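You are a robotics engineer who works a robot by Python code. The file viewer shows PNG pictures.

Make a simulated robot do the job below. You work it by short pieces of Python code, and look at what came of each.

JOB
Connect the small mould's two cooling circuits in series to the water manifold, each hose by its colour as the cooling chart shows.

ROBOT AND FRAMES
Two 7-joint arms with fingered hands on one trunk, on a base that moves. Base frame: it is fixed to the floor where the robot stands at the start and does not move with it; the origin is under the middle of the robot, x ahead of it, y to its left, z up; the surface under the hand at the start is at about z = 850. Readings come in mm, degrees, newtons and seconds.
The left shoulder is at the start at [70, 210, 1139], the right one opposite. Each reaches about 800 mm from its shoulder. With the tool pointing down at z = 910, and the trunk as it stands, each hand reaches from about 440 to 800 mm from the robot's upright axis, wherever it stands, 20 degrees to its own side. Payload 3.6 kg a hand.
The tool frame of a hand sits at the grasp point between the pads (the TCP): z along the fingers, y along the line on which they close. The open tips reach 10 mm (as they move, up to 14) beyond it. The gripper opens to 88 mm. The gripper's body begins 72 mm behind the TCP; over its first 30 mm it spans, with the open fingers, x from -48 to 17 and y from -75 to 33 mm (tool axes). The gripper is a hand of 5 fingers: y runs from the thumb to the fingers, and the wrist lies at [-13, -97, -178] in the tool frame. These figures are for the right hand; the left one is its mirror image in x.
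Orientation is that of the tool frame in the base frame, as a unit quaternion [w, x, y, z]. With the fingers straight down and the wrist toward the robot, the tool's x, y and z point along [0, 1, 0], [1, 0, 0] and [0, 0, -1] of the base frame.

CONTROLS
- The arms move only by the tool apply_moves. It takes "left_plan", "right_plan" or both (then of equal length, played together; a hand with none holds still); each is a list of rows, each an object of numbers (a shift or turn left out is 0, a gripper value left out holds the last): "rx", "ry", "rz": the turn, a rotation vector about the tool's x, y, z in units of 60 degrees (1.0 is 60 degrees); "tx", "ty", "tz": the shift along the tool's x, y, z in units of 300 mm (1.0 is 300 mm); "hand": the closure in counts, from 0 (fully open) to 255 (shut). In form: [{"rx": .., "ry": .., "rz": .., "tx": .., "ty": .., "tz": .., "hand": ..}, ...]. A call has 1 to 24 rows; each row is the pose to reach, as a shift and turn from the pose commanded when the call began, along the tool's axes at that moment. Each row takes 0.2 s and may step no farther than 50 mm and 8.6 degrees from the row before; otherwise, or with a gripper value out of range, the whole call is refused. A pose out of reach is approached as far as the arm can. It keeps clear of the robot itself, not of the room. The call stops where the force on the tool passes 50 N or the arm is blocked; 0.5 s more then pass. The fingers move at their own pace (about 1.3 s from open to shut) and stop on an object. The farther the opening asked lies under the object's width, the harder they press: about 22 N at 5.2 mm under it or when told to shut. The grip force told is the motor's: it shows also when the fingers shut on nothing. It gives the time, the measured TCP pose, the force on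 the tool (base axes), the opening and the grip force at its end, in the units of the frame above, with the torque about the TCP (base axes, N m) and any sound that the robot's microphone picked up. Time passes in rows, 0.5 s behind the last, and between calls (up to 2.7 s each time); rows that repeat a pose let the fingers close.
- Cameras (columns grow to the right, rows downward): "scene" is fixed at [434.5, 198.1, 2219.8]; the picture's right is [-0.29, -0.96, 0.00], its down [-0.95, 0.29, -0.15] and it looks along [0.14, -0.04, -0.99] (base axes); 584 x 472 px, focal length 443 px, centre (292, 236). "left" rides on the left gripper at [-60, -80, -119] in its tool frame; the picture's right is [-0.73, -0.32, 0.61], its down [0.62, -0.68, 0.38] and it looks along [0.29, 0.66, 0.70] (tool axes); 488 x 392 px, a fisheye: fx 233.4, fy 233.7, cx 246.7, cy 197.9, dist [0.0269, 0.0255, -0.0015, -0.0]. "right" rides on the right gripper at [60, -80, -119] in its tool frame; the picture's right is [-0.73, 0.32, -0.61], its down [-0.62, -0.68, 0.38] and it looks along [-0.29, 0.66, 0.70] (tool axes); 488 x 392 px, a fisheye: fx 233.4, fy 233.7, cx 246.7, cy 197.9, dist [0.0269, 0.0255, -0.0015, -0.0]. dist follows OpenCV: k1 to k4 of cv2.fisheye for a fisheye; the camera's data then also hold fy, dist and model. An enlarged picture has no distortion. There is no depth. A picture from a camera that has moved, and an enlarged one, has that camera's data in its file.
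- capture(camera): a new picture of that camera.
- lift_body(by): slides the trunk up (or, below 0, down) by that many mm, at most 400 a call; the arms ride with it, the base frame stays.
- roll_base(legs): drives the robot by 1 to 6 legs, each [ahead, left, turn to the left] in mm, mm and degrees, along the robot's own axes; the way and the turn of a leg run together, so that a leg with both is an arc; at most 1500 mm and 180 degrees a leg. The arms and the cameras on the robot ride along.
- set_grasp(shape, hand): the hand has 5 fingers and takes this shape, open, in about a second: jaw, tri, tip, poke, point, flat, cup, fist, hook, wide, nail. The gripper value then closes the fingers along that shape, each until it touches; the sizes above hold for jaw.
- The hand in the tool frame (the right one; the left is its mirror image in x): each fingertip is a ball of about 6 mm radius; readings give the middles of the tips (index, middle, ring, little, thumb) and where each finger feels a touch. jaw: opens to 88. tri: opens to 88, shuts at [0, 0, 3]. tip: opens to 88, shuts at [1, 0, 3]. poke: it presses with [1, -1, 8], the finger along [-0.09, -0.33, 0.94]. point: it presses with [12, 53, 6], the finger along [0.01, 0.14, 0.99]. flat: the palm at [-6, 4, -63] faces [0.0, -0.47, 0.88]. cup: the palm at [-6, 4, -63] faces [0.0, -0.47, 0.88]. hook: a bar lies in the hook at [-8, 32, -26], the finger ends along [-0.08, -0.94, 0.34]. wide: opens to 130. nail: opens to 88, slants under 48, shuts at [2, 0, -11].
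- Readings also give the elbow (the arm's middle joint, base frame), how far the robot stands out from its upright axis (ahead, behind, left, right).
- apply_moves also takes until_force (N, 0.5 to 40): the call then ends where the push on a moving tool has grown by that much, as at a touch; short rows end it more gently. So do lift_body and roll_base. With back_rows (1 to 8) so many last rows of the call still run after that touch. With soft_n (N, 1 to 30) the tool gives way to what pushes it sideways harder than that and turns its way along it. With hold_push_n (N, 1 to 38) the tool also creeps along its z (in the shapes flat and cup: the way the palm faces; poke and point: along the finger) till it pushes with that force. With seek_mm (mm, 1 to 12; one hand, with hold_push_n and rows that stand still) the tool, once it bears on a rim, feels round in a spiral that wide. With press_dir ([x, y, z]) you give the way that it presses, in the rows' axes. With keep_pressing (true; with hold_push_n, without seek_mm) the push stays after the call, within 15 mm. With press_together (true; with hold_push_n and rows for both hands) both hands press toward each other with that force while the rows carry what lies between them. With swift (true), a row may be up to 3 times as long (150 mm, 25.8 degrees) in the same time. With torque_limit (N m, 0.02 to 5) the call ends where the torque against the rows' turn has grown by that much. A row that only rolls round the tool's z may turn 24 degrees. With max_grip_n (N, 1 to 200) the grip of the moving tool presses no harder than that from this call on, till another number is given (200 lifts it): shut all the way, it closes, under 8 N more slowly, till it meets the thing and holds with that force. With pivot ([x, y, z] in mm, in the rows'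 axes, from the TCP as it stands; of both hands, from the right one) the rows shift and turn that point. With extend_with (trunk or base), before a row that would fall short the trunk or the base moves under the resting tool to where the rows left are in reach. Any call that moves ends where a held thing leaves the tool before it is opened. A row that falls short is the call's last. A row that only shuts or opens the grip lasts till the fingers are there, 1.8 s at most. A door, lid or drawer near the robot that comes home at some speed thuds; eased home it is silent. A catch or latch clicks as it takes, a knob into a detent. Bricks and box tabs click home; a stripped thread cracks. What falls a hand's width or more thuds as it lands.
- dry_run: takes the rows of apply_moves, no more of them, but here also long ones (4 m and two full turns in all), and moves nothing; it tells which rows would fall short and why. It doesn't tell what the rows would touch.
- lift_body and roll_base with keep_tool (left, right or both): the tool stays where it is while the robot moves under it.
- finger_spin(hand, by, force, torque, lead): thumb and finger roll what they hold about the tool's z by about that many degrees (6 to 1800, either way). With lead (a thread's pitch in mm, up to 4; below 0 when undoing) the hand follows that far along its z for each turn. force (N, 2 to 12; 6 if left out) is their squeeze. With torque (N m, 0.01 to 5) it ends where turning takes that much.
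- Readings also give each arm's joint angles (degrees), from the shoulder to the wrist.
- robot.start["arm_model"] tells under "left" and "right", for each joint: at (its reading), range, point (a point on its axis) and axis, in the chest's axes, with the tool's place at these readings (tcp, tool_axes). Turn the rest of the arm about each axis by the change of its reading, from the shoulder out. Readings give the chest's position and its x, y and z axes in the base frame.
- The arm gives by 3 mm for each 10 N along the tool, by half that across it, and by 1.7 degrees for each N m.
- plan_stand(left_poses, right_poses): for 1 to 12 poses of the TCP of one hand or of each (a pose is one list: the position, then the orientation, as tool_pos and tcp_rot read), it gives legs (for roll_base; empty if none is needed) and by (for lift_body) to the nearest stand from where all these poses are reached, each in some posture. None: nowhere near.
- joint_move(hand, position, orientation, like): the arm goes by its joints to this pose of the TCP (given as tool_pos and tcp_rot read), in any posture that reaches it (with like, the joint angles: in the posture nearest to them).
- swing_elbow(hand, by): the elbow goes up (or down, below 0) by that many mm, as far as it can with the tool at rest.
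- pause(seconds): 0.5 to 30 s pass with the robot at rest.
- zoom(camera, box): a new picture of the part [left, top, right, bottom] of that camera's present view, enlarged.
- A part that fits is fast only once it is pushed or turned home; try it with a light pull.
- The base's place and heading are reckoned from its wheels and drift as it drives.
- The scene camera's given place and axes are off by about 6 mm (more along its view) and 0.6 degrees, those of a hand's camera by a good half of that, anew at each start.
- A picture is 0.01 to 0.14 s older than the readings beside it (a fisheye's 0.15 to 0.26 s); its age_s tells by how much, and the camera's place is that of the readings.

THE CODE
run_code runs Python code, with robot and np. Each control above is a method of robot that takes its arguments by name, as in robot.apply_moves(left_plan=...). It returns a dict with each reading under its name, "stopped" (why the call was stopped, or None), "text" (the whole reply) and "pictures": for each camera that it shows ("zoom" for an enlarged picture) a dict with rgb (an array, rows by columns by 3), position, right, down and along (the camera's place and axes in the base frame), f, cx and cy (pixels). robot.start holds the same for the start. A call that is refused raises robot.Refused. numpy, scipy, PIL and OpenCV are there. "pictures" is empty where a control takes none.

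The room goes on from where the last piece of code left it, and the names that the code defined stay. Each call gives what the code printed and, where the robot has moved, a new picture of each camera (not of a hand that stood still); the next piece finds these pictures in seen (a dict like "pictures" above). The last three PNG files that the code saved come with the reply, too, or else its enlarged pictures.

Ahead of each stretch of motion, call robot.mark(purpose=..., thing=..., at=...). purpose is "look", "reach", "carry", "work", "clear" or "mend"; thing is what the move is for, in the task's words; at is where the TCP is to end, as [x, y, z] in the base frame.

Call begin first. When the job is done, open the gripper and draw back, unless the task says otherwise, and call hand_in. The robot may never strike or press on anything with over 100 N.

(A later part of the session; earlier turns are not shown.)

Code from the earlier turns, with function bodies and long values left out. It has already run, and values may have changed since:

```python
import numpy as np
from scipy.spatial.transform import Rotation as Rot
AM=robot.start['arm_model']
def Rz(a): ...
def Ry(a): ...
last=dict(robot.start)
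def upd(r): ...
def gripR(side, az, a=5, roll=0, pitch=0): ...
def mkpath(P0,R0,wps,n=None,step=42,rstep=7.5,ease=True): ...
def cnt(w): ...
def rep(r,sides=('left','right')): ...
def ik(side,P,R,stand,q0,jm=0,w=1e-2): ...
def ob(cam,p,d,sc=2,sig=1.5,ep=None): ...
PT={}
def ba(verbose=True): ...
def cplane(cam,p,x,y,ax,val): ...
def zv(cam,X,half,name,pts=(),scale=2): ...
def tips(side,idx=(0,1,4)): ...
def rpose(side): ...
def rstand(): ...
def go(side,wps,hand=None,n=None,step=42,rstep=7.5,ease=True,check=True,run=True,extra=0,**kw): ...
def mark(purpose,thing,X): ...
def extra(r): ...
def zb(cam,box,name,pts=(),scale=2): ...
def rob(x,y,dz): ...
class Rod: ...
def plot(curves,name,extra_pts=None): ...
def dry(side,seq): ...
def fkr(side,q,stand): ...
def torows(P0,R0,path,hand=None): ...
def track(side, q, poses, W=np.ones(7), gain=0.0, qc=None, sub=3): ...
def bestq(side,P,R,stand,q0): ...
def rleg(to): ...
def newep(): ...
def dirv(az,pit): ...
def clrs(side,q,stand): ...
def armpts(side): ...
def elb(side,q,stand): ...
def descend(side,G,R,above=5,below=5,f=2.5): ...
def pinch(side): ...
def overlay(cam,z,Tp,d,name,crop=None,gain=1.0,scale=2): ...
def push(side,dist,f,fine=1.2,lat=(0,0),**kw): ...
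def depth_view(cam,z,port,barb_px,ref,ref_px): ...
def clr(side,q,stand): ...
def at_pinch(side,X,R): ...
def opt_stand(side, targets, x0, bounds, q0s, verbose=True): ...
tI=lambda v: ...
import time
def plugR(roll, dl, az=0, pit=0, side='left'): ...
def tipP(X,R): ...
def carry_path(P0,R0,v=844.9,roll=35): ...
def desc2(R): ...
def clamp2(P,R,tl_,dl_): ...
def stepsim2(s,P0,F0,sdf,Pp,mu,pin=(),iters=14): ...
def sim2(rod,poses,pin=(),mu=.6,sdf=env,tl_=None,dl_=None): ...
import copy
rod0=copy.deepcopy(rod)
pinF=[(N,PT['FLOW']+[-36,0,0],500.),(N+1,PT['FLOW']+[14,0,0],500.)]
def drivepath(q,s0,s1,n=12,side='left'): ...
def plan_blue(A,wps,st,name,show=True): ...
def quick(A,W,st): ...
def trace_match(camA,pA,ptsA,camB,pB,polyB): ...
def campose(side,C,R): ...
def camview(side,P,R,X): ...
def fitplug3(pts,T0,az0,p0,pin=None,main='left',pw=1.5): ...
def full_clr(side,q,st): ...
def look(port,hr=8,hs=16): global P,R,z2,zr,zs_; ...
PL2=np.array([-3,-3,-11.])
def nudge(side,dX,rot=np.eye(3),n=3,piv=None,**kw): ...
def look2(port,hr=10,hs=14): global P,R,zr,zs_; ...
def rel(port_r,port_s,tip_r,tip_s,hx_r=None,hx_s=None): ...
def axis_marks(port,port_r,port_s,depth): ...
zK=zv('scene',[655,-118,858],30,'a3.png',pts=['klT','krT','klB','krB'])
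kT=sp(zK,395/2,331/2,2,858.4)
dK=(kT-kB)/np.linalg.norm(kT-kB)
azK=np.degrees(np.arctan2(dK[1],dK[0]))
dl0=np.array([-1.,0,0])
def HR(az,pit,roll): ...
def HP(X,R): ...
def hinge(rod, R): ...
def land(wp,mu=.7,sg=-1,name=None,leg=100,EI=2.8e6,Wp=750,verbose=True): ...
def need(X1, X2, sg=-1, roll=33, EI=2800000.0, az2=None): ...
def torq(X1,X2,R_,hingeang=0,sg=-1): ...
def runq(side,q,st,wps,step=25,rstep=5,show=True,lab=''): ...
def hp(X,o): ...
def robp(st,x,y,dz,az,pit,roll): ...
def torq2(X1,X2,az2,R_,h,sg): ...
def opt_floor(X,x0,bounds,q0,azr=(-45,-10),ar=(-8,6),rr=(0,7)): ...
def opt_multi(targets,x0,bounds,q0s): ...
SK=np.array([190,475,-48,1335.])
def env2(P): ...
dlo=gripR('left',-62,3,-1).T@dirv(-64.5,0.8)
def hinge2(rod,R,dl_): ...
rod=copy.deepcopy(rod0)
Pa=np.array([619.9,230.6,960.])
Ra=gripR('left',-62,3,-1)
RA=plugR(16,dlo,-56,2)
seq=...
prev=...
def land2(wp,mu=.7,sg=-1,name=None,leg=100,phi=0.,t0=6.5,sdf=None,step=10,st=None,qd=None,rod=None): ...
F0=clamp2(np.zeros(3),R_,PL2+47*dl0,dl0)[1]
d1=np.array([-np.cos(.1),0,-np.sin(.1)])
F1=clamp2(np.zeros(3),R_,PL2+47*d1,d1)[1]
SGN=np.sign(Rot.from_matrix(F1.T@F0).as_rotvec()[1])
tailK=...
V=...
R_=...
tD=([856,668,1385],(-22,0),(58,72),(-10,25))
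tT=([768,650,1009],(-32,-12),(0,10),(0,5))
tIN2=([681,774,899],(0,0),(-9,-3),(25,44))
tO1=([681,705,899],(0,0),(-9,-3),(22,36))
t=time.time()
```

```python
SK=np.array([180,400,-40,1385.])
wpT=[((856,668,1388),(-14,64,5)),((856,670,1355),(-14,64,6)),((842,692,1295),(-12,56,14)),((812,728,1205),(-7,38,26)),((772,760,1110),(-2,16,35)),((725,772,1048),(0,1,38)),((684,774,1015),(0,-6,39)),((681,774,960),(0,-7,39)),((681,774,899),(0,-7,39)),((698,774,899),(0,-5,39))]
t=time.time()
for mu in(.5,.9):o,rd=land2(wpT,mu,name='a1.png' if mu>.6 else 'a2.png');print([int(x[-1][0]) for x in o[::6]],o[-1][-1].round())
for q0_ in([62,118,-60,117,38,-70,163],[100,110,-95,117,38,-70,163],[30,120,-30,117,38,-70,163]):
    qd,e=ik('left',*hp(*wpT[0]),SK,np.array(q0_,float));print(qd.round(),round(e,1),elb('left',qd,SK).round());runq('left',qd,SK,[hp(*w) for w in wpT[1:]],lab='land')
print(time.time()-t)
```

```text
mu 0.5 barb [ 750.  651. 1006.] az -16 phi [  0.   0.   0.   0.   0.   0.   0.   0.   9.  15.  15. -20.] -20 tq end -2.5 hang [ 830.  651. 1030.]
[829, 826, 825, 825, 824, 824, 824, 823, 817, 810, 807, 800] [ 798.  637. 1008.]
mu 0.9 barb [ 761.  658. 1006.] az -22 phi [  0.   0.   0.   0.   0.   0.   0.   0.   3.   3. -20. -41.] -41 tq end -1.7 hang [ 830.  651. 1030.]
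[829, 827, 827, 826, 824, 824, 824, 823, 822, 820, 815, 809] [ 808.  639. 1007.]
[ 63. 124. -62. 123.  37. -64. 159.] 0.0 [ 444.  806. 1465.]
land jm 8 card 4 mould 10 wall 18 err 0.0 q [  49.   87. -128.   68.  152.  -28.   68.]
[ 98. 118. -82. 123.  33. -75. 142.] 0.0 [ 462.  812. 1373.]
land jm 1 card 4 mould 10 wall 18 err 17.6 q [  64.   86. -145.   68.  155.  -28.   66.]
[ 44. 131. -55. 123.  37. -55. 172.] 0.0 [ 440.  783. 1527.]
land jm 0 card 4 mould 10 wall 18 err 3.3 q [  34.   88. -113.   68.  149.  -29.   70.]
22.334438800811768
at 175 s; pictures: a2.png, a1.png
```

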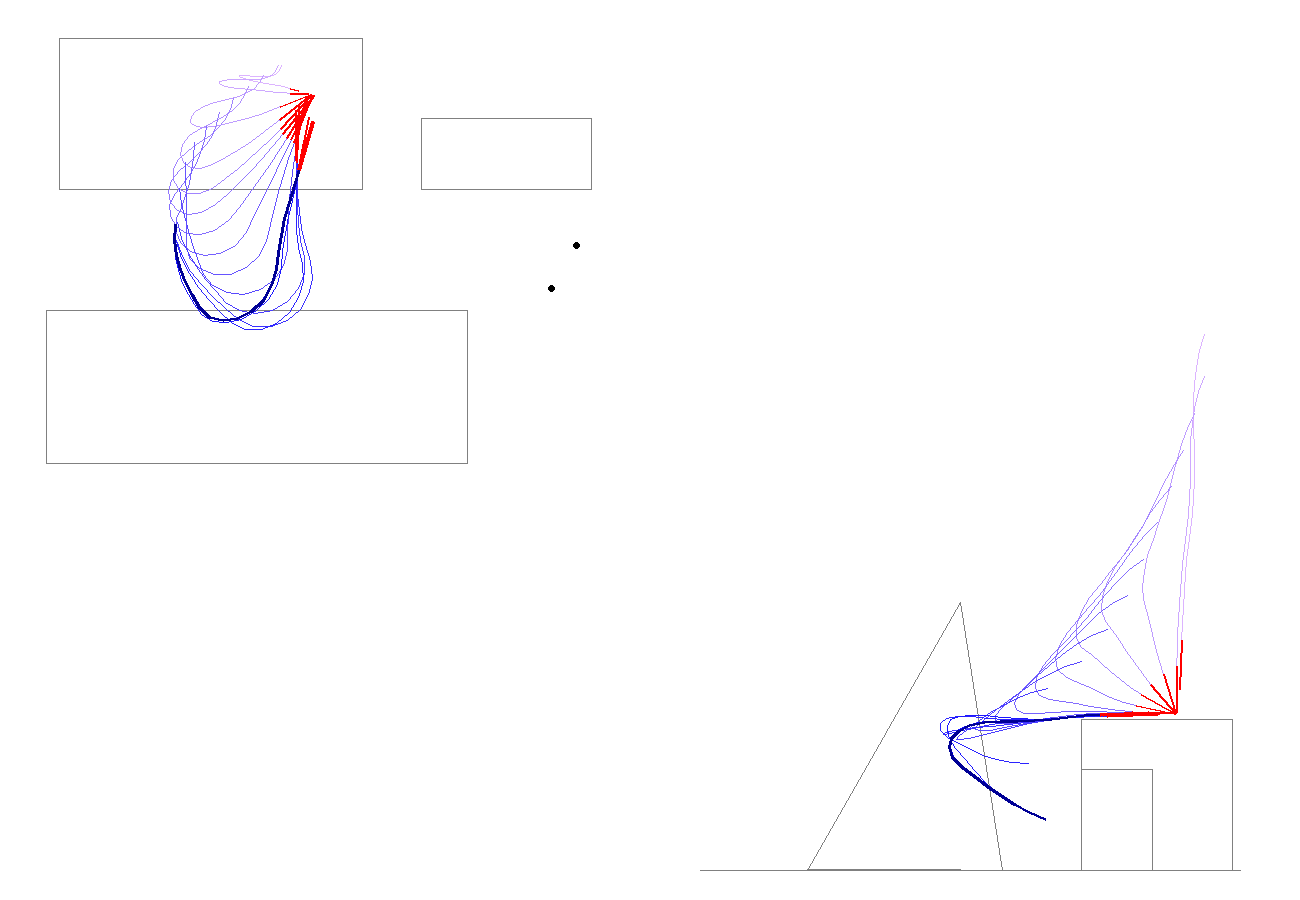

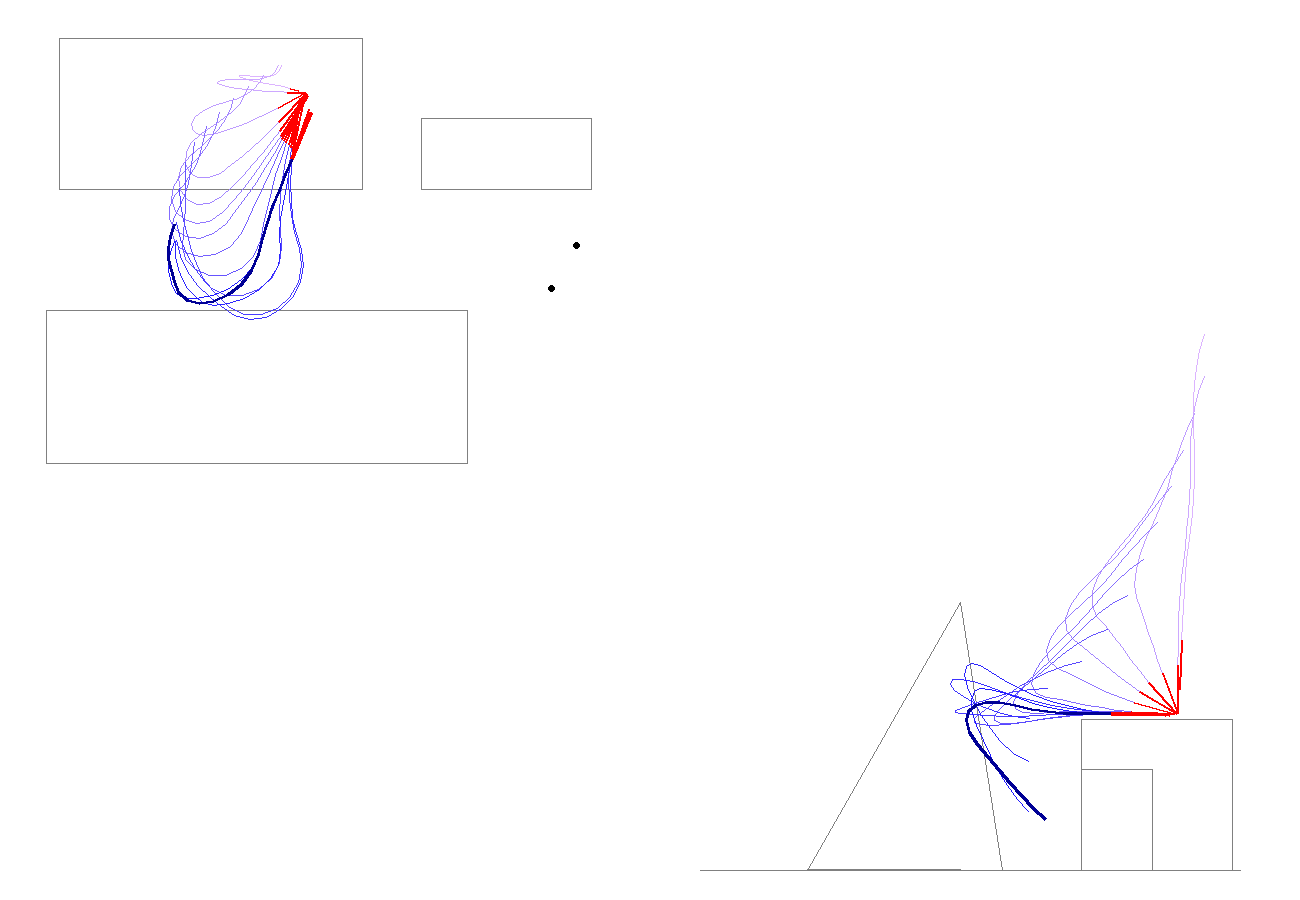

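```python
def wpT_(v0,roll):
    return [((858,v0,1388),(-14,64,5)),((858,v0+2,1355),(-14,64,6)),((845,v0+25,1295),(-12,56,14)),((815,v0*.5+392,1205),(-7,40,26)),((775,752,1110),(-2,20,35)),((725,772,1048),(0,5,roll-6)),((684,774,1015),(0,-4,roll-2)),((681,774,960),(0,-6,roll)),((681,774,899),(0,-6,roll))]
t=time.time()
for v0,roll in((668,50),(640,42),(640,50)):
  for mu in(.6,1.):print(v0,roll,end=' ');o,rd=land2(wpT_(v0,roll),mu,step=12)
print(time.time()-t)
```

```text
668 50 mu 0.6 barb [ 760.  649. 1005.] az -14 phi [ 0.  0.  0.  0.  0.  0. 17. 21. 12.] -14 tq end -6.1 hang [ 832.  651. 1030.]
668 50 mu 1.0 barb [ 766.  655. 1005.] az -21 phi [  0.   0.   0.   0.   0.   0.   7.   7. -19.] -37 tq end -6.0 hang [ 832.  651. 1030.]
640 42 mu 0.6 barb [ 754.  637. 1006.] az -28 phi [  0.   0.   0.   0.   0.   0.   3.   5. -28.] -36 tq end -4.3 hang [ 832.  623. 1030.]
640 42 mu 1.0 barb [ 771.  645. 1007.] az -41 phi [  0.   0.   0.   0.   0.   0.   0.  -4. -59.] -62 tq end -5.8 hang [ 832.  623. 1030.]
640 50 mu 0.6 barb [ 758.  631. 1005.] az -24 phi [  0.   0.   0.   0.   0.   0.  18.  21. -11.] -24 tq end -5.9 hang [ 832.  623. 1030.]
640 50 mu 1.0 barb [ 767.  639. 1007.] az -37 phi [  0.   0.   0.   0.   0.   0.  10.   8. -53.] -60 tq end -6.3 hang [ 832.  623. 1030.]
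53.7964768409729
at 175 s; pictures: none, as the robot has not moved
```

```python
GKs=kT-dK*31
def evalpath(q,st,wps,step=35,rstep=7):
    P1,R1=fkr('left',q,st);pc=mkpath(P1,R1,wps,step=step,rstep=rstep,ease=False);Rb=Rz(st[2]);c=np.array([st[0],st[1],st[3]])
    qs=track('left',q,[(Rb.T@(P-c),Rb.T@R) for P,R in pc],sub=2);rg=np.array(AM['left']['range'],float);Q=np.array(qs);m=np.minimum(Q-rg[:,0],rg[:,1]-Q).min(1)
    err=np.linalg.norm(fkr('left',qs[-1],st)[0]-pc[-1][0]);tr=np.abs(np.diff(np.vstack([q,Q]),axis=0)).sum()
    return qs,m,err,tr
rng=np.random.default_rng(0)
def search(f,x0,lo,hi,n=250,s0=.25,tmax=45):
    x=np.array(x0,float);lo=np.array(lo,float);hi=np.array(hi,float);b=f(x);s=s0;t=time.time()
    for i in range(n):
        y=np.clip(x+(hi-lo)*s*rng.normal(size=len(x))*(rng.random(len(x))<.45),lo,hi);v=f(y)
        if v<b:x,b=y,v;s=min(s*1.25,.3)
        else:s=max(s*.97,.03)
        if time.time()-t>tmax:break
    print('iters',i,'cost',round(b,2));return x
Rk=gripR('left',azK,6,-1);Pk=at_pinch('left',GKs,Rk)
def liftw(x):
    st=np.array([x[0],x[1],x[2],1385.])
    return st,[(Pk+[-2,0,30],Rk),hp(GKs+[-15,-10,140],x[3:6]),hp(GKs+[-25,5,290],x[6:9]),hp(GKs+[-40,45,420],x[9:12]),robp(st,425,490,3,*x[12:15])]
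def fl(x,show=False):
    st,w=liftw(x);q,e=ik('left',Pk,Rk,st,np.array([68,14,-130,50,65,-64,148.]))
    if e>1:return 99+e
    qs,m,err,tr=evalpath(q,st,w);qs2,m2,err2,tr2=evalpath(qs[-1],SK,[hp(*wpT[0]),hp(*wpT[2])]);mm=np.r_[m,m2]
    if show:print(st,q.round(),[z.round().astype(int).tolist() for z in qs[::4]],qs[-1].round(),qs2[-1].round(),mm.round(),err,tr+tr2)
    return 4*np.log(np.exp(-np.minimum(mm,15)/4).sum())+.3*(err+err2)+.012*(tr+tr2)
x0=[70,-260,-8,-22,22,12,-35,48,22,-35,62,20,15,65,10];lo=[40,-280,-20,-45,10,0,-70,35,-10,-75,52,-10,-10,60,-10];hi=[100,-180,5,-5,35,35,-5,62,50,0,72,50,40,72,40]
xL=search(fl,x0,lo,hi,n=400);print(xL.round());fl(xL,True)
```

```text
iters 301 cost 10.34
[  70. -280.  -11.  -13.   33.   11.  -36.   49.   18.  -34.   58.   19.
   18.   65.   40.]
[  70.4 -280.   -10.9 1385. ] [  65.   19. -131.   49.   65.  -62.  149.] [[72, 23, -132, 61, 63, -65, 154], [62, 52, -100, 100, 24, -75, 167], [70, 75, -98, 120, 20, -51, 154], [81, 91, -91, 129, 35, -41, 139], [88, 105, -82, 132, 50, -45, 136]] [ 90. 116. -76. 127.  62. -45. 131.] [ 86. 126. -88. 121.  38. -56. 145.] [15.  8.  7.  5.  5.  6.  9. 13. 18. 23. 20. 17. 15. 14. 13. 12. 12. 13.
 14. 17. 18. 19. 20. 21. 21. 17. 12. 11. 15. 20. 21.] 0.007473412358642345 634.8391772744823
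at 175 s; pictures: none, as the robot has not moved
```

```python
x0=[72,-235,-10,-25,28,11,-40,49,18,-36,58,19,15,65,30];lo=[50,-238,-16,-50,10,0,-70,35,-10,-75,52,-10,-10,60,-10];hi=[75,-180,-4,-5,35,35,-5,62,50,0,72,50,40,72,45]
xL=search(fl,x0,lo,hi,n=400,tmax=35);print(xL.round());fl(xL,True)
SB=np.array([xL[0],xL[1],xL[2],1385.]);SM=rstand();q=np.array(last['left_joint angles']);P,R=rpose('left')
for tp in[(500,260,-310,-20,8,10),(500,280,-320,-12,8,12),(520,250,-320,-15,10,15)]:
    ret=[(P+R@np.array([0,0,-16])+[-3,0,0],R),(P+[-8,8,70],Ry(-2)@R),(P+[-4,-5,150],R),hp((735,690,1078),(-22,2,28)),robp(SM,*tp)]
    qT=runq('left',q,SM,ret,lab='retreat')[-1];print('   ',fkr('left',qT,SM)[0].round(),fkr('left',qT,SB)[0].round(),[round(clr('left',qT,s)) for s in drivepath(qT,SM,SB,6)])
    qk=runq('left',qT,SB,[(Pk+[0,0,60],Rk),(Pk,Rk)],lab='  pick')[-1];runq('left',qk,SB,liftw(xL)[1],lab='  lift')
```

```text
iters 281 cost 7.44
[  60. -237.  -16.  -21.   11.   32.  -34.   52.   36.  -73.   71.   -2.
   10.   68.   31.]
[  60.2 -237.1  -15.8 1385. ] [  65.   19. -130.   48.   67.  -64.  151.] [[71, 24, -131, 60, 66, -67, 155], [86, 47, -128, 88, 67, -52, 144], [93, 66, -125, 106, 55, -38, 140], [95, 84, -121, 116, 38, -20, 139], [99, 101, -113, 124, 30, -9, 131], [97, 112, -90, 131, 50, -34, 129]] [ 98. 116. -82. 128.  58. -45. 128.] [ 93. 126. -91. 121.  38. -59. 140.] [14. 16. 17. 18. 19. 21. 21. 21. 22. 23. 24. 25. 26. 25. 22. 21. 20. 17.
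 14. 13. 13. 14. 16. 18. 19. 20. 20. 20. 15. 10.  8. 12. 18. 21.] 0.008437767265755895 609.3701875446812
retreat jm 0 card 21 mould 11 wall 51 err 0.0 q [  89.   50. -114.  109.   55.  -81.  140.]
    [ 789.  540. 1063.] [ 612. -122. 1063.] [90, 125, 159, 239, 320, 418]
  pick jm 1 card 418 mould 608 wall 185 err 0.0 q [  60.   22. -116.   48.   56.  -69.  148.]
  lift jm 8 card 371 mould 551 wall 186 err 0.0 q [ 73. 119. -66. 128.  56. -35. 138.]
retreat jm 0 card 21 mould 11 wall 58 err 0.0 q [  87.   52. -112.  106.   57.  -81.  143.]
    [ 798.  557. 1053.] [ 617. -103. 1053.] [90, 114, 141, 221, 311, 409]
  pick jm 1 card 412 mould 602 wall 185 err 0.0 q [  60.   22. -116.   48.   55.  -69.  148.]
  lift jm 8 card 371 mould 551 wall 186 err 0.0 q [ 71. 119. -66. 128.  56. -35. 139.]
retreat jm 0 card 21 mould 11 wall 51 err 0.0 q [  81.   50. -103.  103.   56.  -80.  139.]
    [ 800.  520. 1053.] [ 628. -138. 1053.] [102, 113, 152, 220, 306, 408]
  pick jm 1 card 408 mould 597 wall 185 err 0.0 q [  58.   23. -109.   48.   51.  -71.  147.]
  lift jm 6 card 367 mould 551 wall 186 err 0.0 q [ 61. 122. -60. 128.  52. -30. 146.]
at 175 s; pictures: none, as the robot has not moved
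```

```python
P,R=rpose('left');mark('clear','blue hose plug in IN 1',P+[-4,-5,150])
r=upd(robot.apply_moves(left_plan=[{'hand':cnt(20)}]));rep(r,('left',));print(last['left_touch'])
P,R=rpose('left');SM=rstand()
ret=[(P+R@np.array([0,0,-16])+[-3,0,0],R),(P+[-8,8,70],Ry(-2)@R),(P+[-4,-5,150],R),hp((735,690,1078),(-22,4,30)),robp(SM,500,280,-320,-12,12,18)]
PR,RR=rpose('right');Rpark=Rz(-30)@RR;Ppark=rob(400,-210,-125)
pl=mkpath(P,R,ret,n=200,ease=False);Ls=np.r_[0,np.cumsum([np.linalg.norm(b[0]-a[0]) for a,b in zip([(P,R)]+pl[:-1],pl)])]
n=19;w=np.minimum(np.minimum(np.arange(n)*5+7,38),(n-np.arange(n))*13.);sL=np.cumsum(w)/w.sum()*Ls[-1];pathL=[pl[min(199,np.searchsorted(Ls[1:],s-1e-6))] for s in sL]
rl=torows(P,R,pathL,[cnt(20)]*8+[cnt(27)]*(n-8));rr=torows(PR,RR,mkpath(PR,RR,[(Ppark,Rpark)],n=n))
t=robot.dry_run(left_plan=rl,right_plan=rr)['text'];print([l for l in t.split('\n') if 'fingertips' not in l],Ls[-1])
if t.count('every row is in reach')>=1 and 'short' not in t:
    r=upd(robot.apply_moves(left_plan=rl,right_plan=rr));rep(r);print(extra(r),rpose('left')[0])
    zs_=zv('scene',[700,680,900],60,'a1.png')
```

```text
t 177.0 stopped None stand [ 229.3  561.7  -30.4 1385.3]
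left P [699.6 832.  886.4] F [ 0.1 -0.1 -0.5] w 21.4 g 0.0 q [64.4, 82.4, -123.8, 94.8, 73.9, -38.8, 134.8]
[[-3.0, 2.0, -11.7], None, None, None, [-0.8, -4.6, -13.4]]
['every row is in reach'] 458.10902152481947
t 182.2 stopped None stand [ 226.9  557.3  -30.4 1385.7]
left P [ 798.7  550.9 1054.5] F [ 0.   0.  -0.3] w 27.9 g 0.1 q [85.3, 57.9, -110.0, 109.3, 55.8, -74.1, 142.0]
right P [ 466.3  178.1 1258.8] F [ 0.2 -1.   0.4] w 45.7 g 0.1 q [109.0, 81.1, -105.6, 121.9, 128.1, -52.6, -39.8]
["left joints allow a turn about the tool's z of: [360.0, -90.0]", "right joints allow a turn about the tool's z of: [180.0, -70.0]"] [ 793.1  556.4 1054.5]
at 182 s; pictures: scene, right, left, a1.png
```

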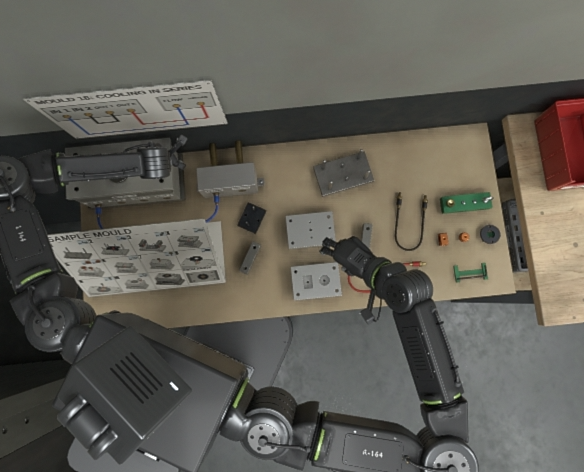

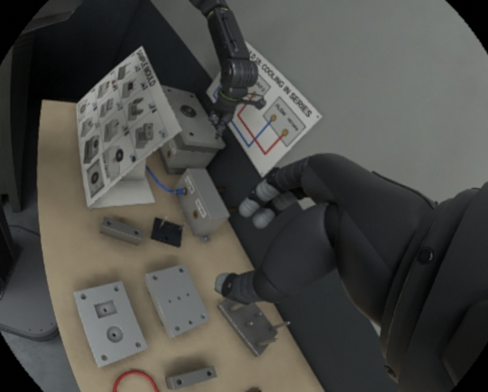

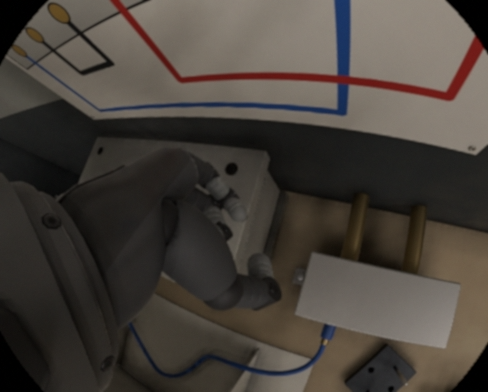

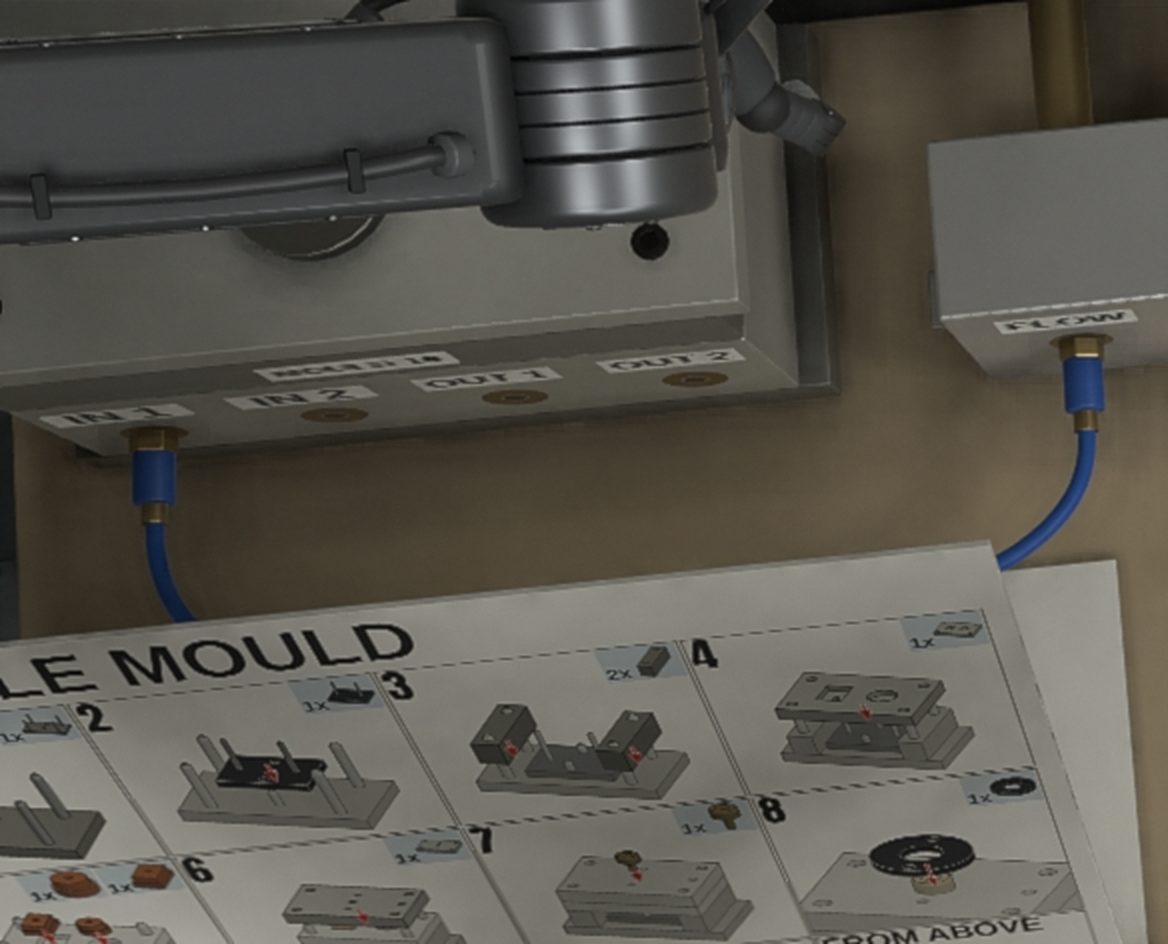

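```python
zbl=zb('left',[110,172,370,392],'a1.png')
mark('reach','plug of the black hose',Pk)
lg=rleg((SB[0],SB[1],SB[2]));print(lg)
r=upd(robot.roll_base(legs=[lg]));newep();rep(r);print(rstand(),rpose('left')[0],extra(r))
zr=zv('right',[660,-60,860],42,'a2.png',pts=['klT','krT','klB','krB','r1T','r1B','pin'])
zl=zv('left',[655,-115,858],70,'a3.png',pts=['klT','krT','klB','krB'])
```

```text
[162.46631119793736, -798.275852850618, 14.167118653784236]
t 187.0 stopped None stand [  61.3 -238.3  -16.3 1385.2]
left P [ 619.  -107.1 1054.3] F [-0.3  0.1 -0.3] w 27.9 g 0.0 q [85.2, 58.0, -110.0, 109.3, 55.8, -74.1, 141.8]
right P [ 388.2 -549.4 1260. ] F [ 0.1 -0.9  0.1] w 45.7 g 0.1 q [109.0, 81.1, -105.6, 121.9, 128.1, -52.7, -39.8]
[  60.6 -237.4  -16.  1385.2] [ 617.4 -102.7 1054.3] []
a2.png klT 601 580
a2.png krT 601 761
a2.png klB 459 524
a2.png krB 452 703
a2.png pin 794 218
a3.png klT 363 268
a3.png krT 641 485
a3.png klB 232 421
a3.png krB 494 652
at 187 s; pictures: scene, right, left, a1.png, a2.png, a3.png
```

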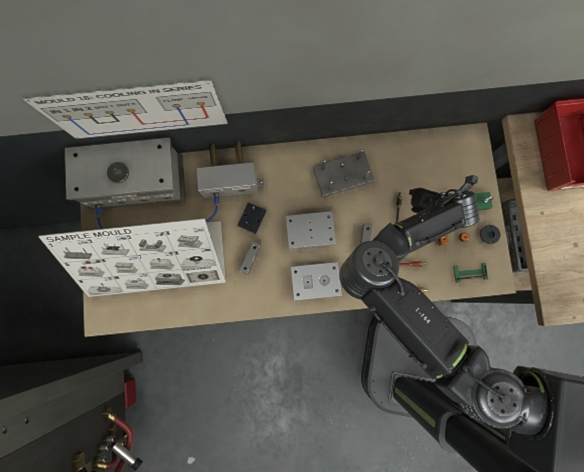

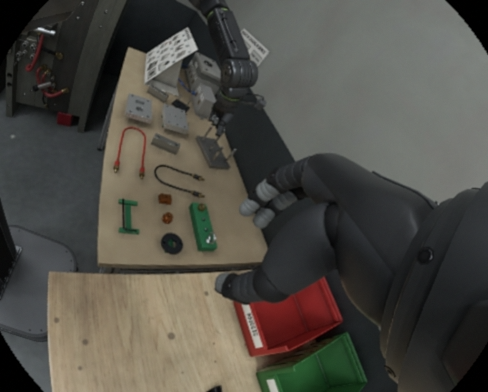

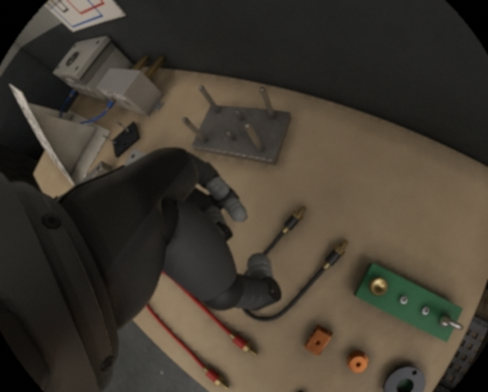

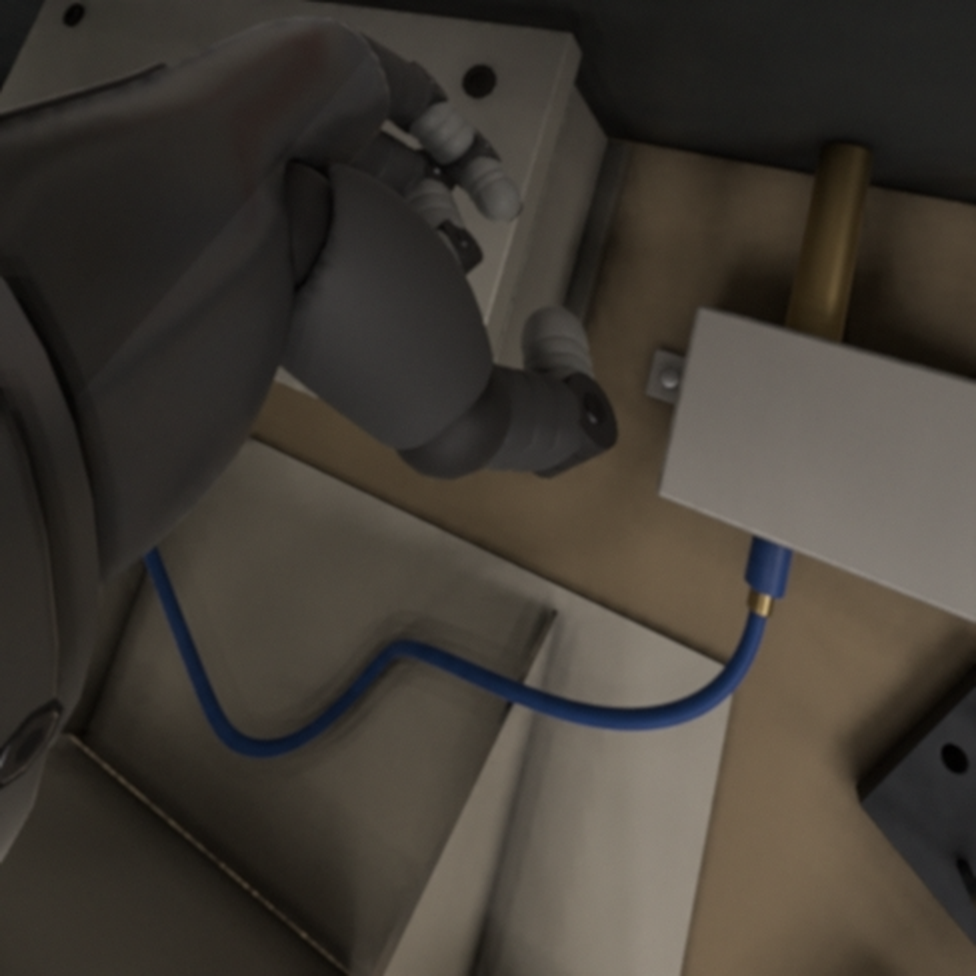

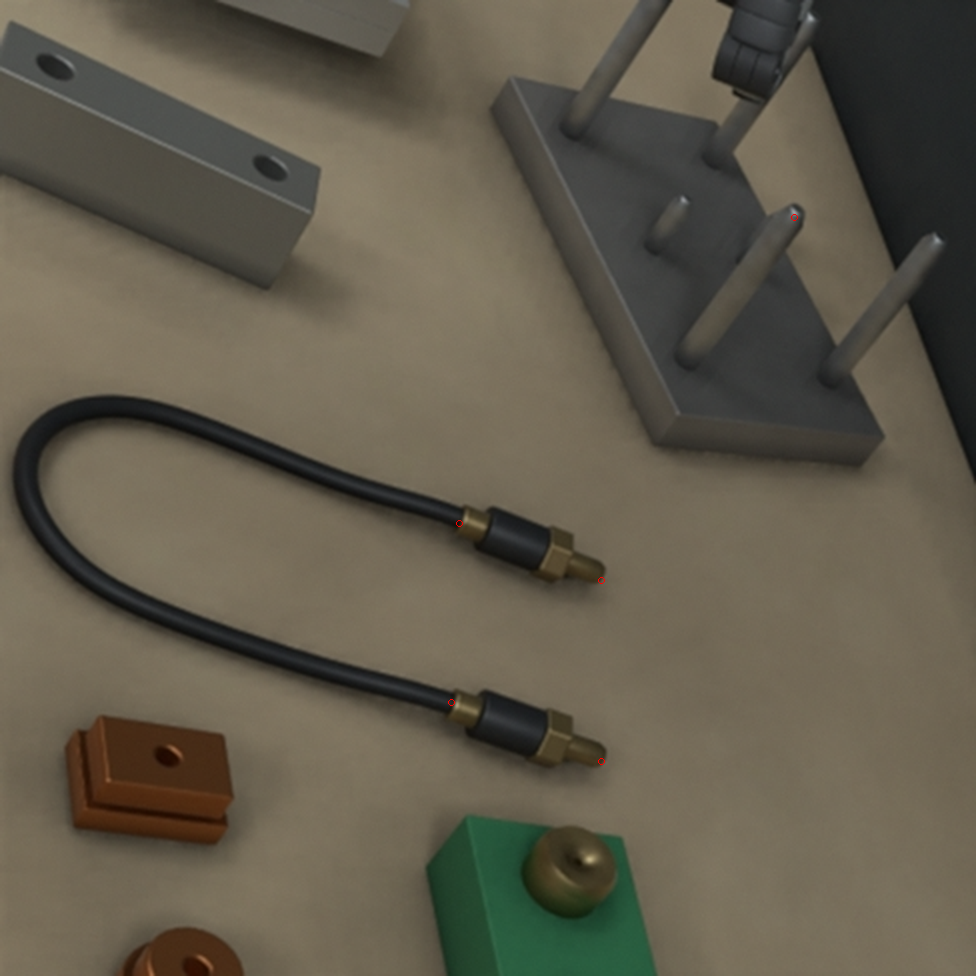

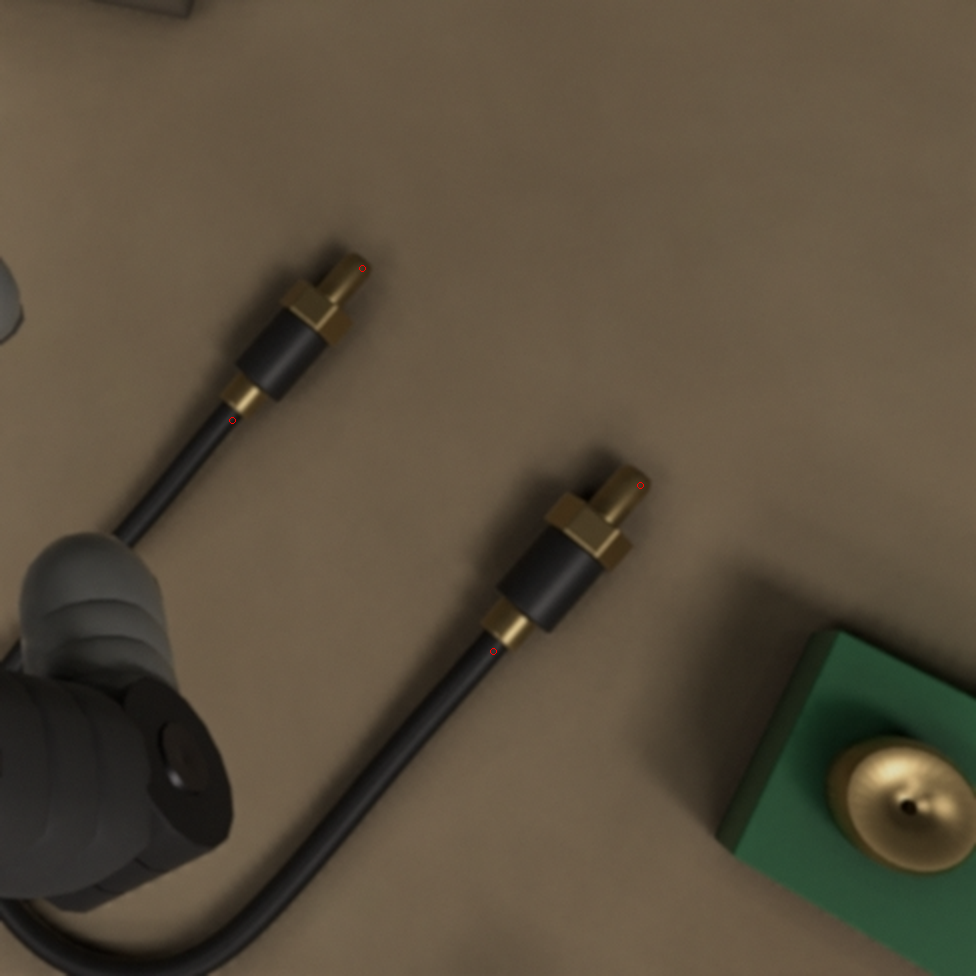

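```python
ob('right',zr,{'klT':(603,574),'klB':(463,520),'krT':(604,756),'krB':(454,703)})
ob('left',zl,{'klT':(362,259),'klB':(233,406),'krT':(640,471),'krB':(495,636)})
ob('scene',zK,{'klT':(395,331),'klB':(374,575),'krT':(796,379),'krB':(778,623)})
ba();print(rstand(),{k:PT[k].round(1) for k in('klT','klB','krT','krB')})
a_=cplane('left',zl,362/2,259/2,2,858.5);b_=cplane('left',zl,233/2,406/2,2,858.5);print(a_,b_,np.linalg.norm(a_-b_))
dK=(a_-b_)/np.linalg.norm(a_-b_);azK=np.degrees(np.arctan2(dK[1],dK[0]));GKs=(a_+b_)/2-dK*6;print(azK,GKs)
Rk=gripR('left',azK,6,-1);Pk=at_pinch('left',GKs,Rk);print(Pk)
P,R=rpose('left');print(go('left',[(Pk+[0,0,70],Rk),(np.r_[Pk[:2],870],Rk)],run=False),dry('left',[(np.r_[Pk[:2],870],Rk,rstand()),(np.r_[Pk[:2],843],Rk,rstand())]))
```

```text
{'scene': [-1.21, 0.76, 3.96, -0.29, -0.35, 0.04], 'left': [-2.5, 0.94, 5.02, 0.15, -0.05, -0.1], 'right': [0.07, -3.18, -2.04, 0.41, -0.11, 0.15]} {0: [0.0, 0.0, 0.0], 1: [-1.08, 0.96, -0.19], 2: [-2.09, 5.04, 0.47], 3: [-6.7, 2.64, 0.4], 4: [-4.84, 3.97, 0.34], 5: [-7.26, 1.77, 0.36]}
rms 0.8334995066014524 bad [('left', 'aT', 3.0), ('right', 'a2T', 2.7), ('right', 'a2B', 2.7)]
[  58.  -239.3  -16.  1385.2] {'klT': array([687.1, -82.9, 859.8]), 'klB': array([638.3, -72.3, 860.1]), 'krT': array([ 669.2, -160.5,  860.1]), 'krB': array([ 620.6, -149.5,  860.6])}
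[687.2 -83.2 858.5] [639.1 -72.1 858.5] 49.36384321682645
-13.047047482623285 [657.3 -76.3 858.5]
[657.4 -74.6 846.4]
6 every row is in reach
None every row is in reach
at 187 s; pictures: scene
```

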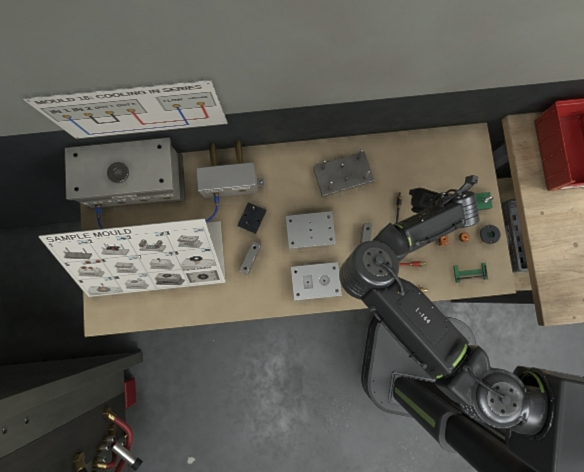

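```python
GKs=(a_+b_)/2-dK*8;Pk=at_pinch('left',GKs,Rk)
r=go('left',[(Pk+[-2,0,75],Rk),(np.r_[Pk[:2],862],Rk)],step=32,rstep=6)
z2=zv('left',GKs,55,'a1.png',pts=tips('left',(0,4))+['klT','klB',GKs])
zr=zv('right',GKs,14,'a2.png',pts=tips('left',(0,4))+['klT','klB',GKs])
```

```text
t 189.2 stopped None stand [  61.8 -240.2  -16.3 1387.6]
left P [658.  -78.4 862.9] F [ 0.3 -0.4  0.1] w 27.9 g 0.1 q [63.3, 25.5, -117.6, 55.8, 55.4, -70.9, 150.8]
 room [653.7 -75.6 862.9] []
a1.png klT 811 218
a1.png klB 294 570
a2.png klT 624 541
a2.png klB 419 460
at 189 s; pictures: scene, left, a1.png, a2.png
```

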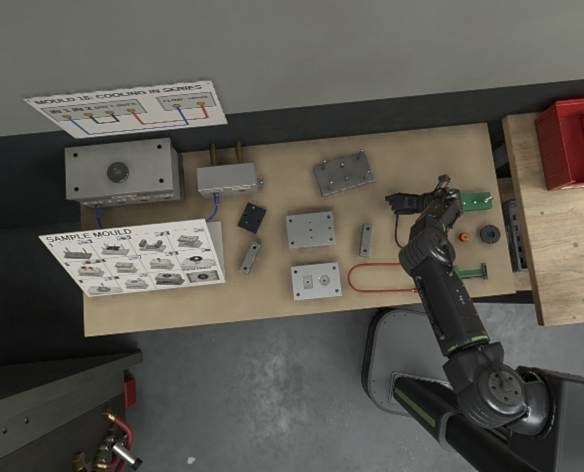

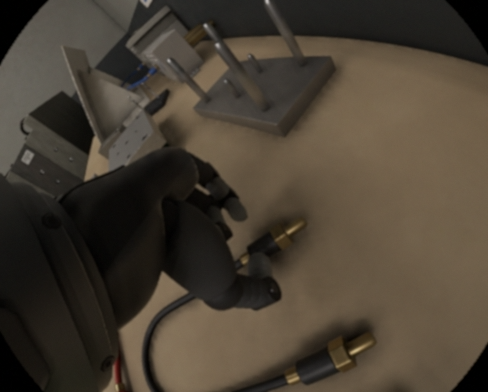

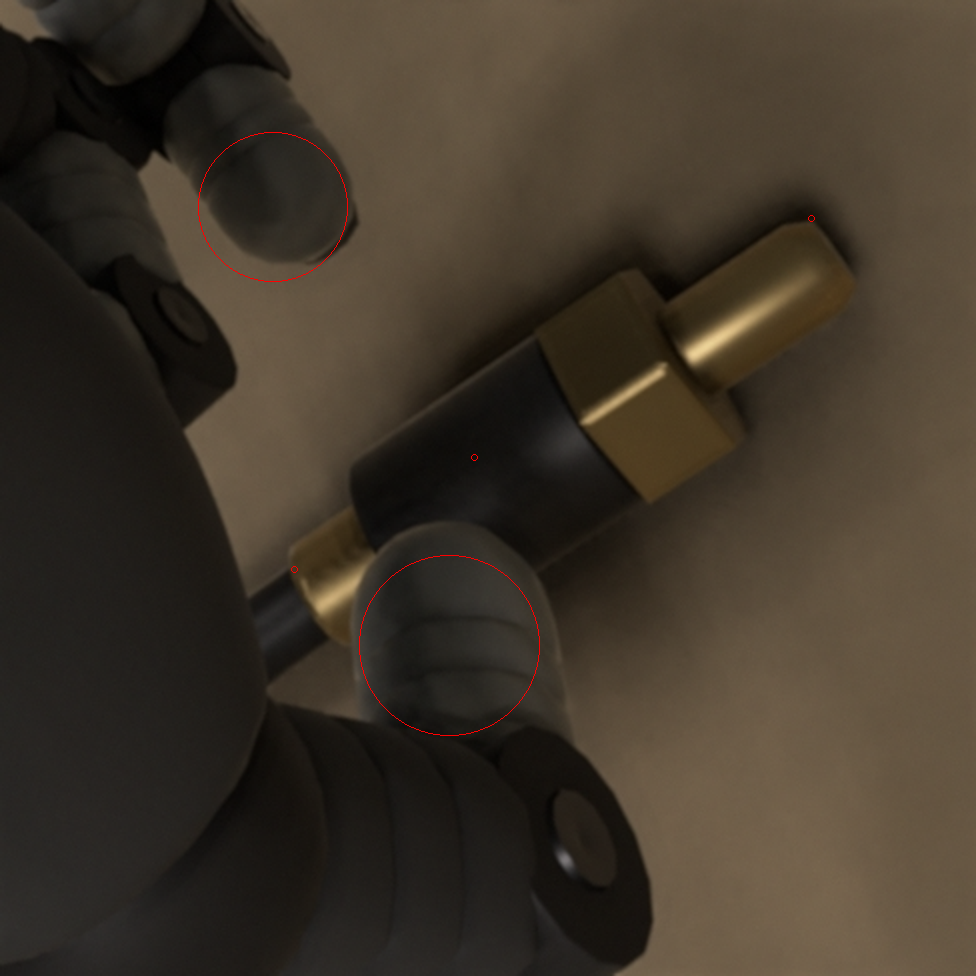

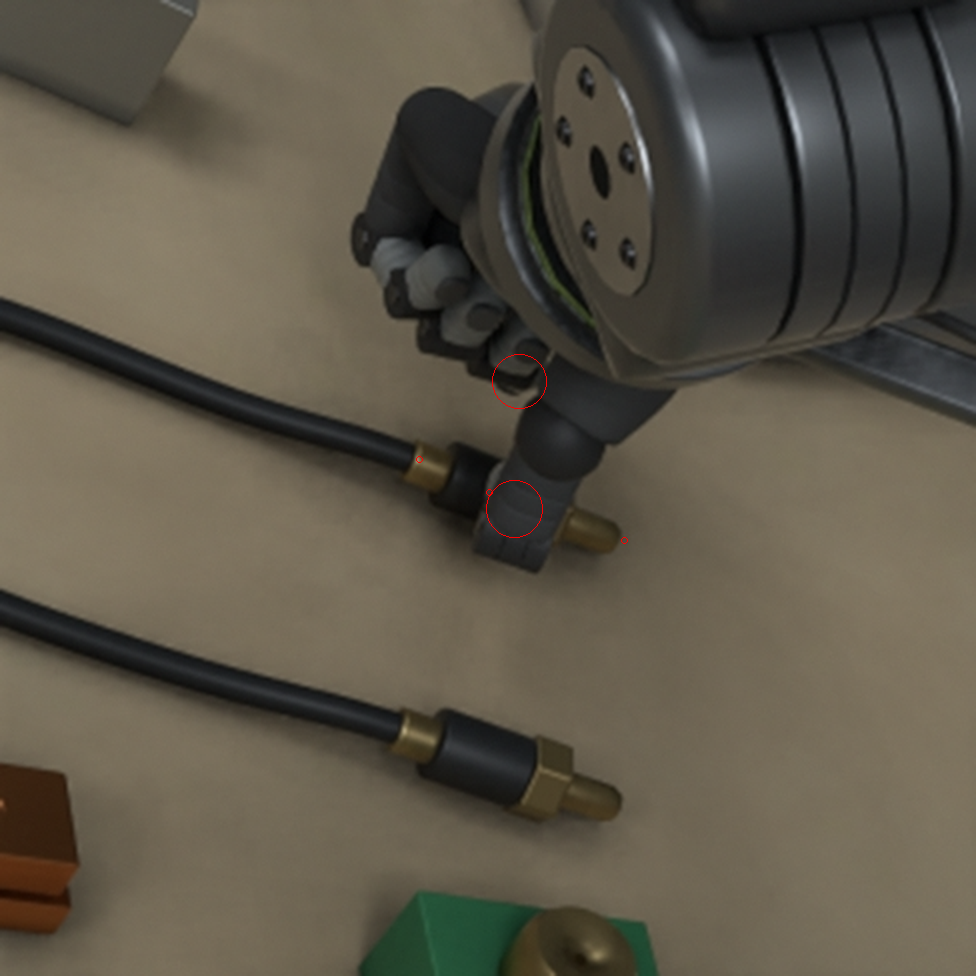

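```python
a_=cplane('left',z2,833/2,249/2,2,858.5);b_=cplane('left',z2,320/2,594/2,2,858.5);dK=(a_-b_)/np.linalg.norm(a_-b_);G=(a_+b_)/2-dK*8;print(a_,b_,np.linalg.norm(a_-b_),G,GKs)
Pk=at_pinch('left',(G+GKs)/2,Rk);Pk[2]=845.5
r=descend('left',Pk,Rk,above=4,below=3,f=2.5)
z2=zv('left',G,55,'a1.png',pts=tips('left',(0,4)));print(last['left_touch'])
```

```text
[686.6 -85.4 858.5] [638.5 -74.7 858.5] 49.34851433843088 [654.7 -78.3 858.5] [655.3 -75.8 858.5]
t 191.4 stopped stopped in row 8 (left hand): the force on the tool changed by as much as was asked; the commanded pose now lies on the row's line, as far along as the tool got stand [  61.5 -240.4  -16.3 1387.5]
left P [659.3 -79.2 846.3] F [-0.2  0.3  1.5] w 27.9 g 0.0 q [60.4, 22.9, -116.8, 49.4, 55.4, -68.5, 148.9]
 room [655.  -76.5 846.3] ['left_touch: [-, [8.0, 1.8, -20.5], -, -, -]', "left joints allow a turn about the tool's z of: [110.0, -20.0]"]
[None, [8.0, 1.8, -20.5], None, None, None]
at 191 s; pictures: scene, left, a1.png
```

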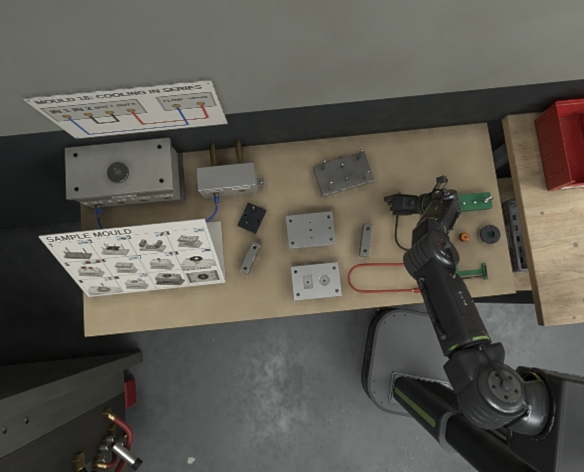

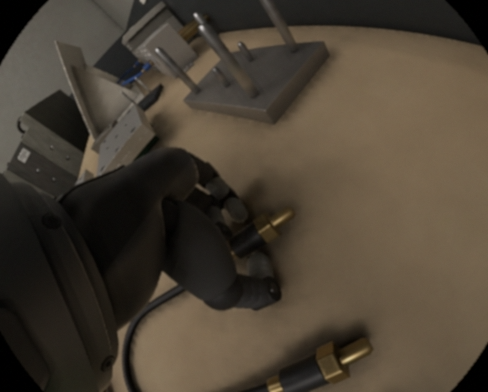

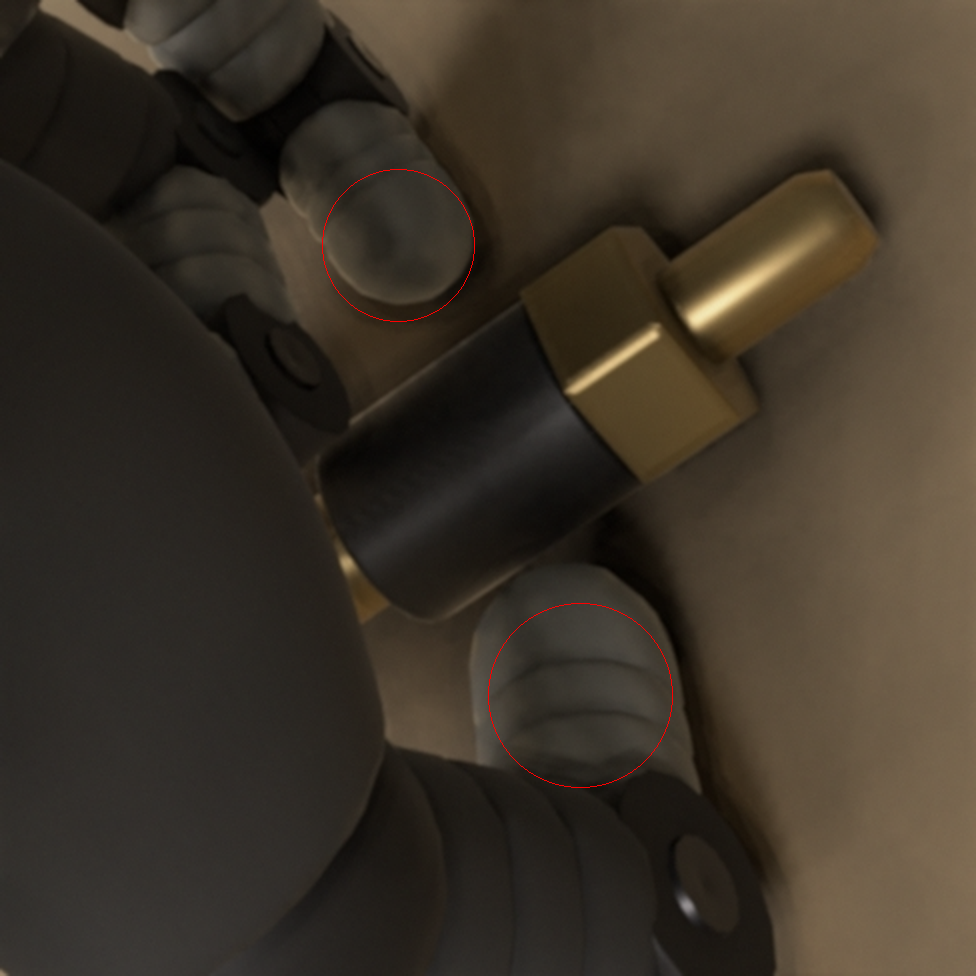

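```python
r=upd(robot.apply_moves(left_plan=[{'hand':255}],max_grip_n=7,hold_push_n=2));rep(r,('left',));print(rpose('left')[0],last['left_fingertips'],last['left_touch'])
P0,R0=rpose('left');mark('carry','black hose to IN 2',[712,774,887])
rows=torows(P0,R0,[(P0+[0,0,z],R0) for z in(0,1.5,6,14,22,30)],255)
r=upd(robot.apply_moves(left_plan=rows,max_grip_n=20));rep(r,('left',));print(rpose('left')[0],last['left_fingertips'],last['left_touch'])
P,R=rpose('left');C=pinch('left')+dK*8
z2=zv('left',C,55,'a1.png',pts=tips('left',(0,4)));zr=zv('right',C,14,'a2.png');zs_=zv('scene',C,16,'a3.png')
```

```text
t 193.1 stopped None stand [  61.8 -240.3  -16.3 1387.5]
left P [661.1 -78.7 846.6] F [-0.3  0.1  0. ] w 11.8 g 7.0 q [60.3, 22.7, -116.7, 49.3, 55.3, -68.5, 148.9]
[656.8 -75.9 846.6] [[-3.1, 10.8, -9.6], [7.4, -2.6, -46.1], [20.8, -7.2, -50.7], [30.6, -6.7, -56.1], [-1.8, -15.3, -11.6]] [[-2.8, 6.7, -11.7], None, None, None, [-1.9, -11.2, -12.1]]
t 194.9 stopped None stand [  61.8 -240.1  -16.3 1387.5]
left P [658.5 -78.5 876.2] F [ 0.6  0.4 -0.5] w 3.3 g 20.3 q [64.5, 27.5, -116.2, 59.4, 54.3, -73.0, 151.0]
[654.2 -75.8 876.2] [[-4.1, 4.4, -10.5], [6.7, -0.9, -49.7], [21.0, -3.9, -55.4], [30.3, -3.6, -59.2], [-1.3, -11.7, -11.5]] [[-3.5, 2.0, -13.5], [8.1, 2.0, -25.6], None, None, [-0.8, -8.2, -13.5]]
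at 195 s; pictures: scene, left, a1.png, a2.png, a3.png
```

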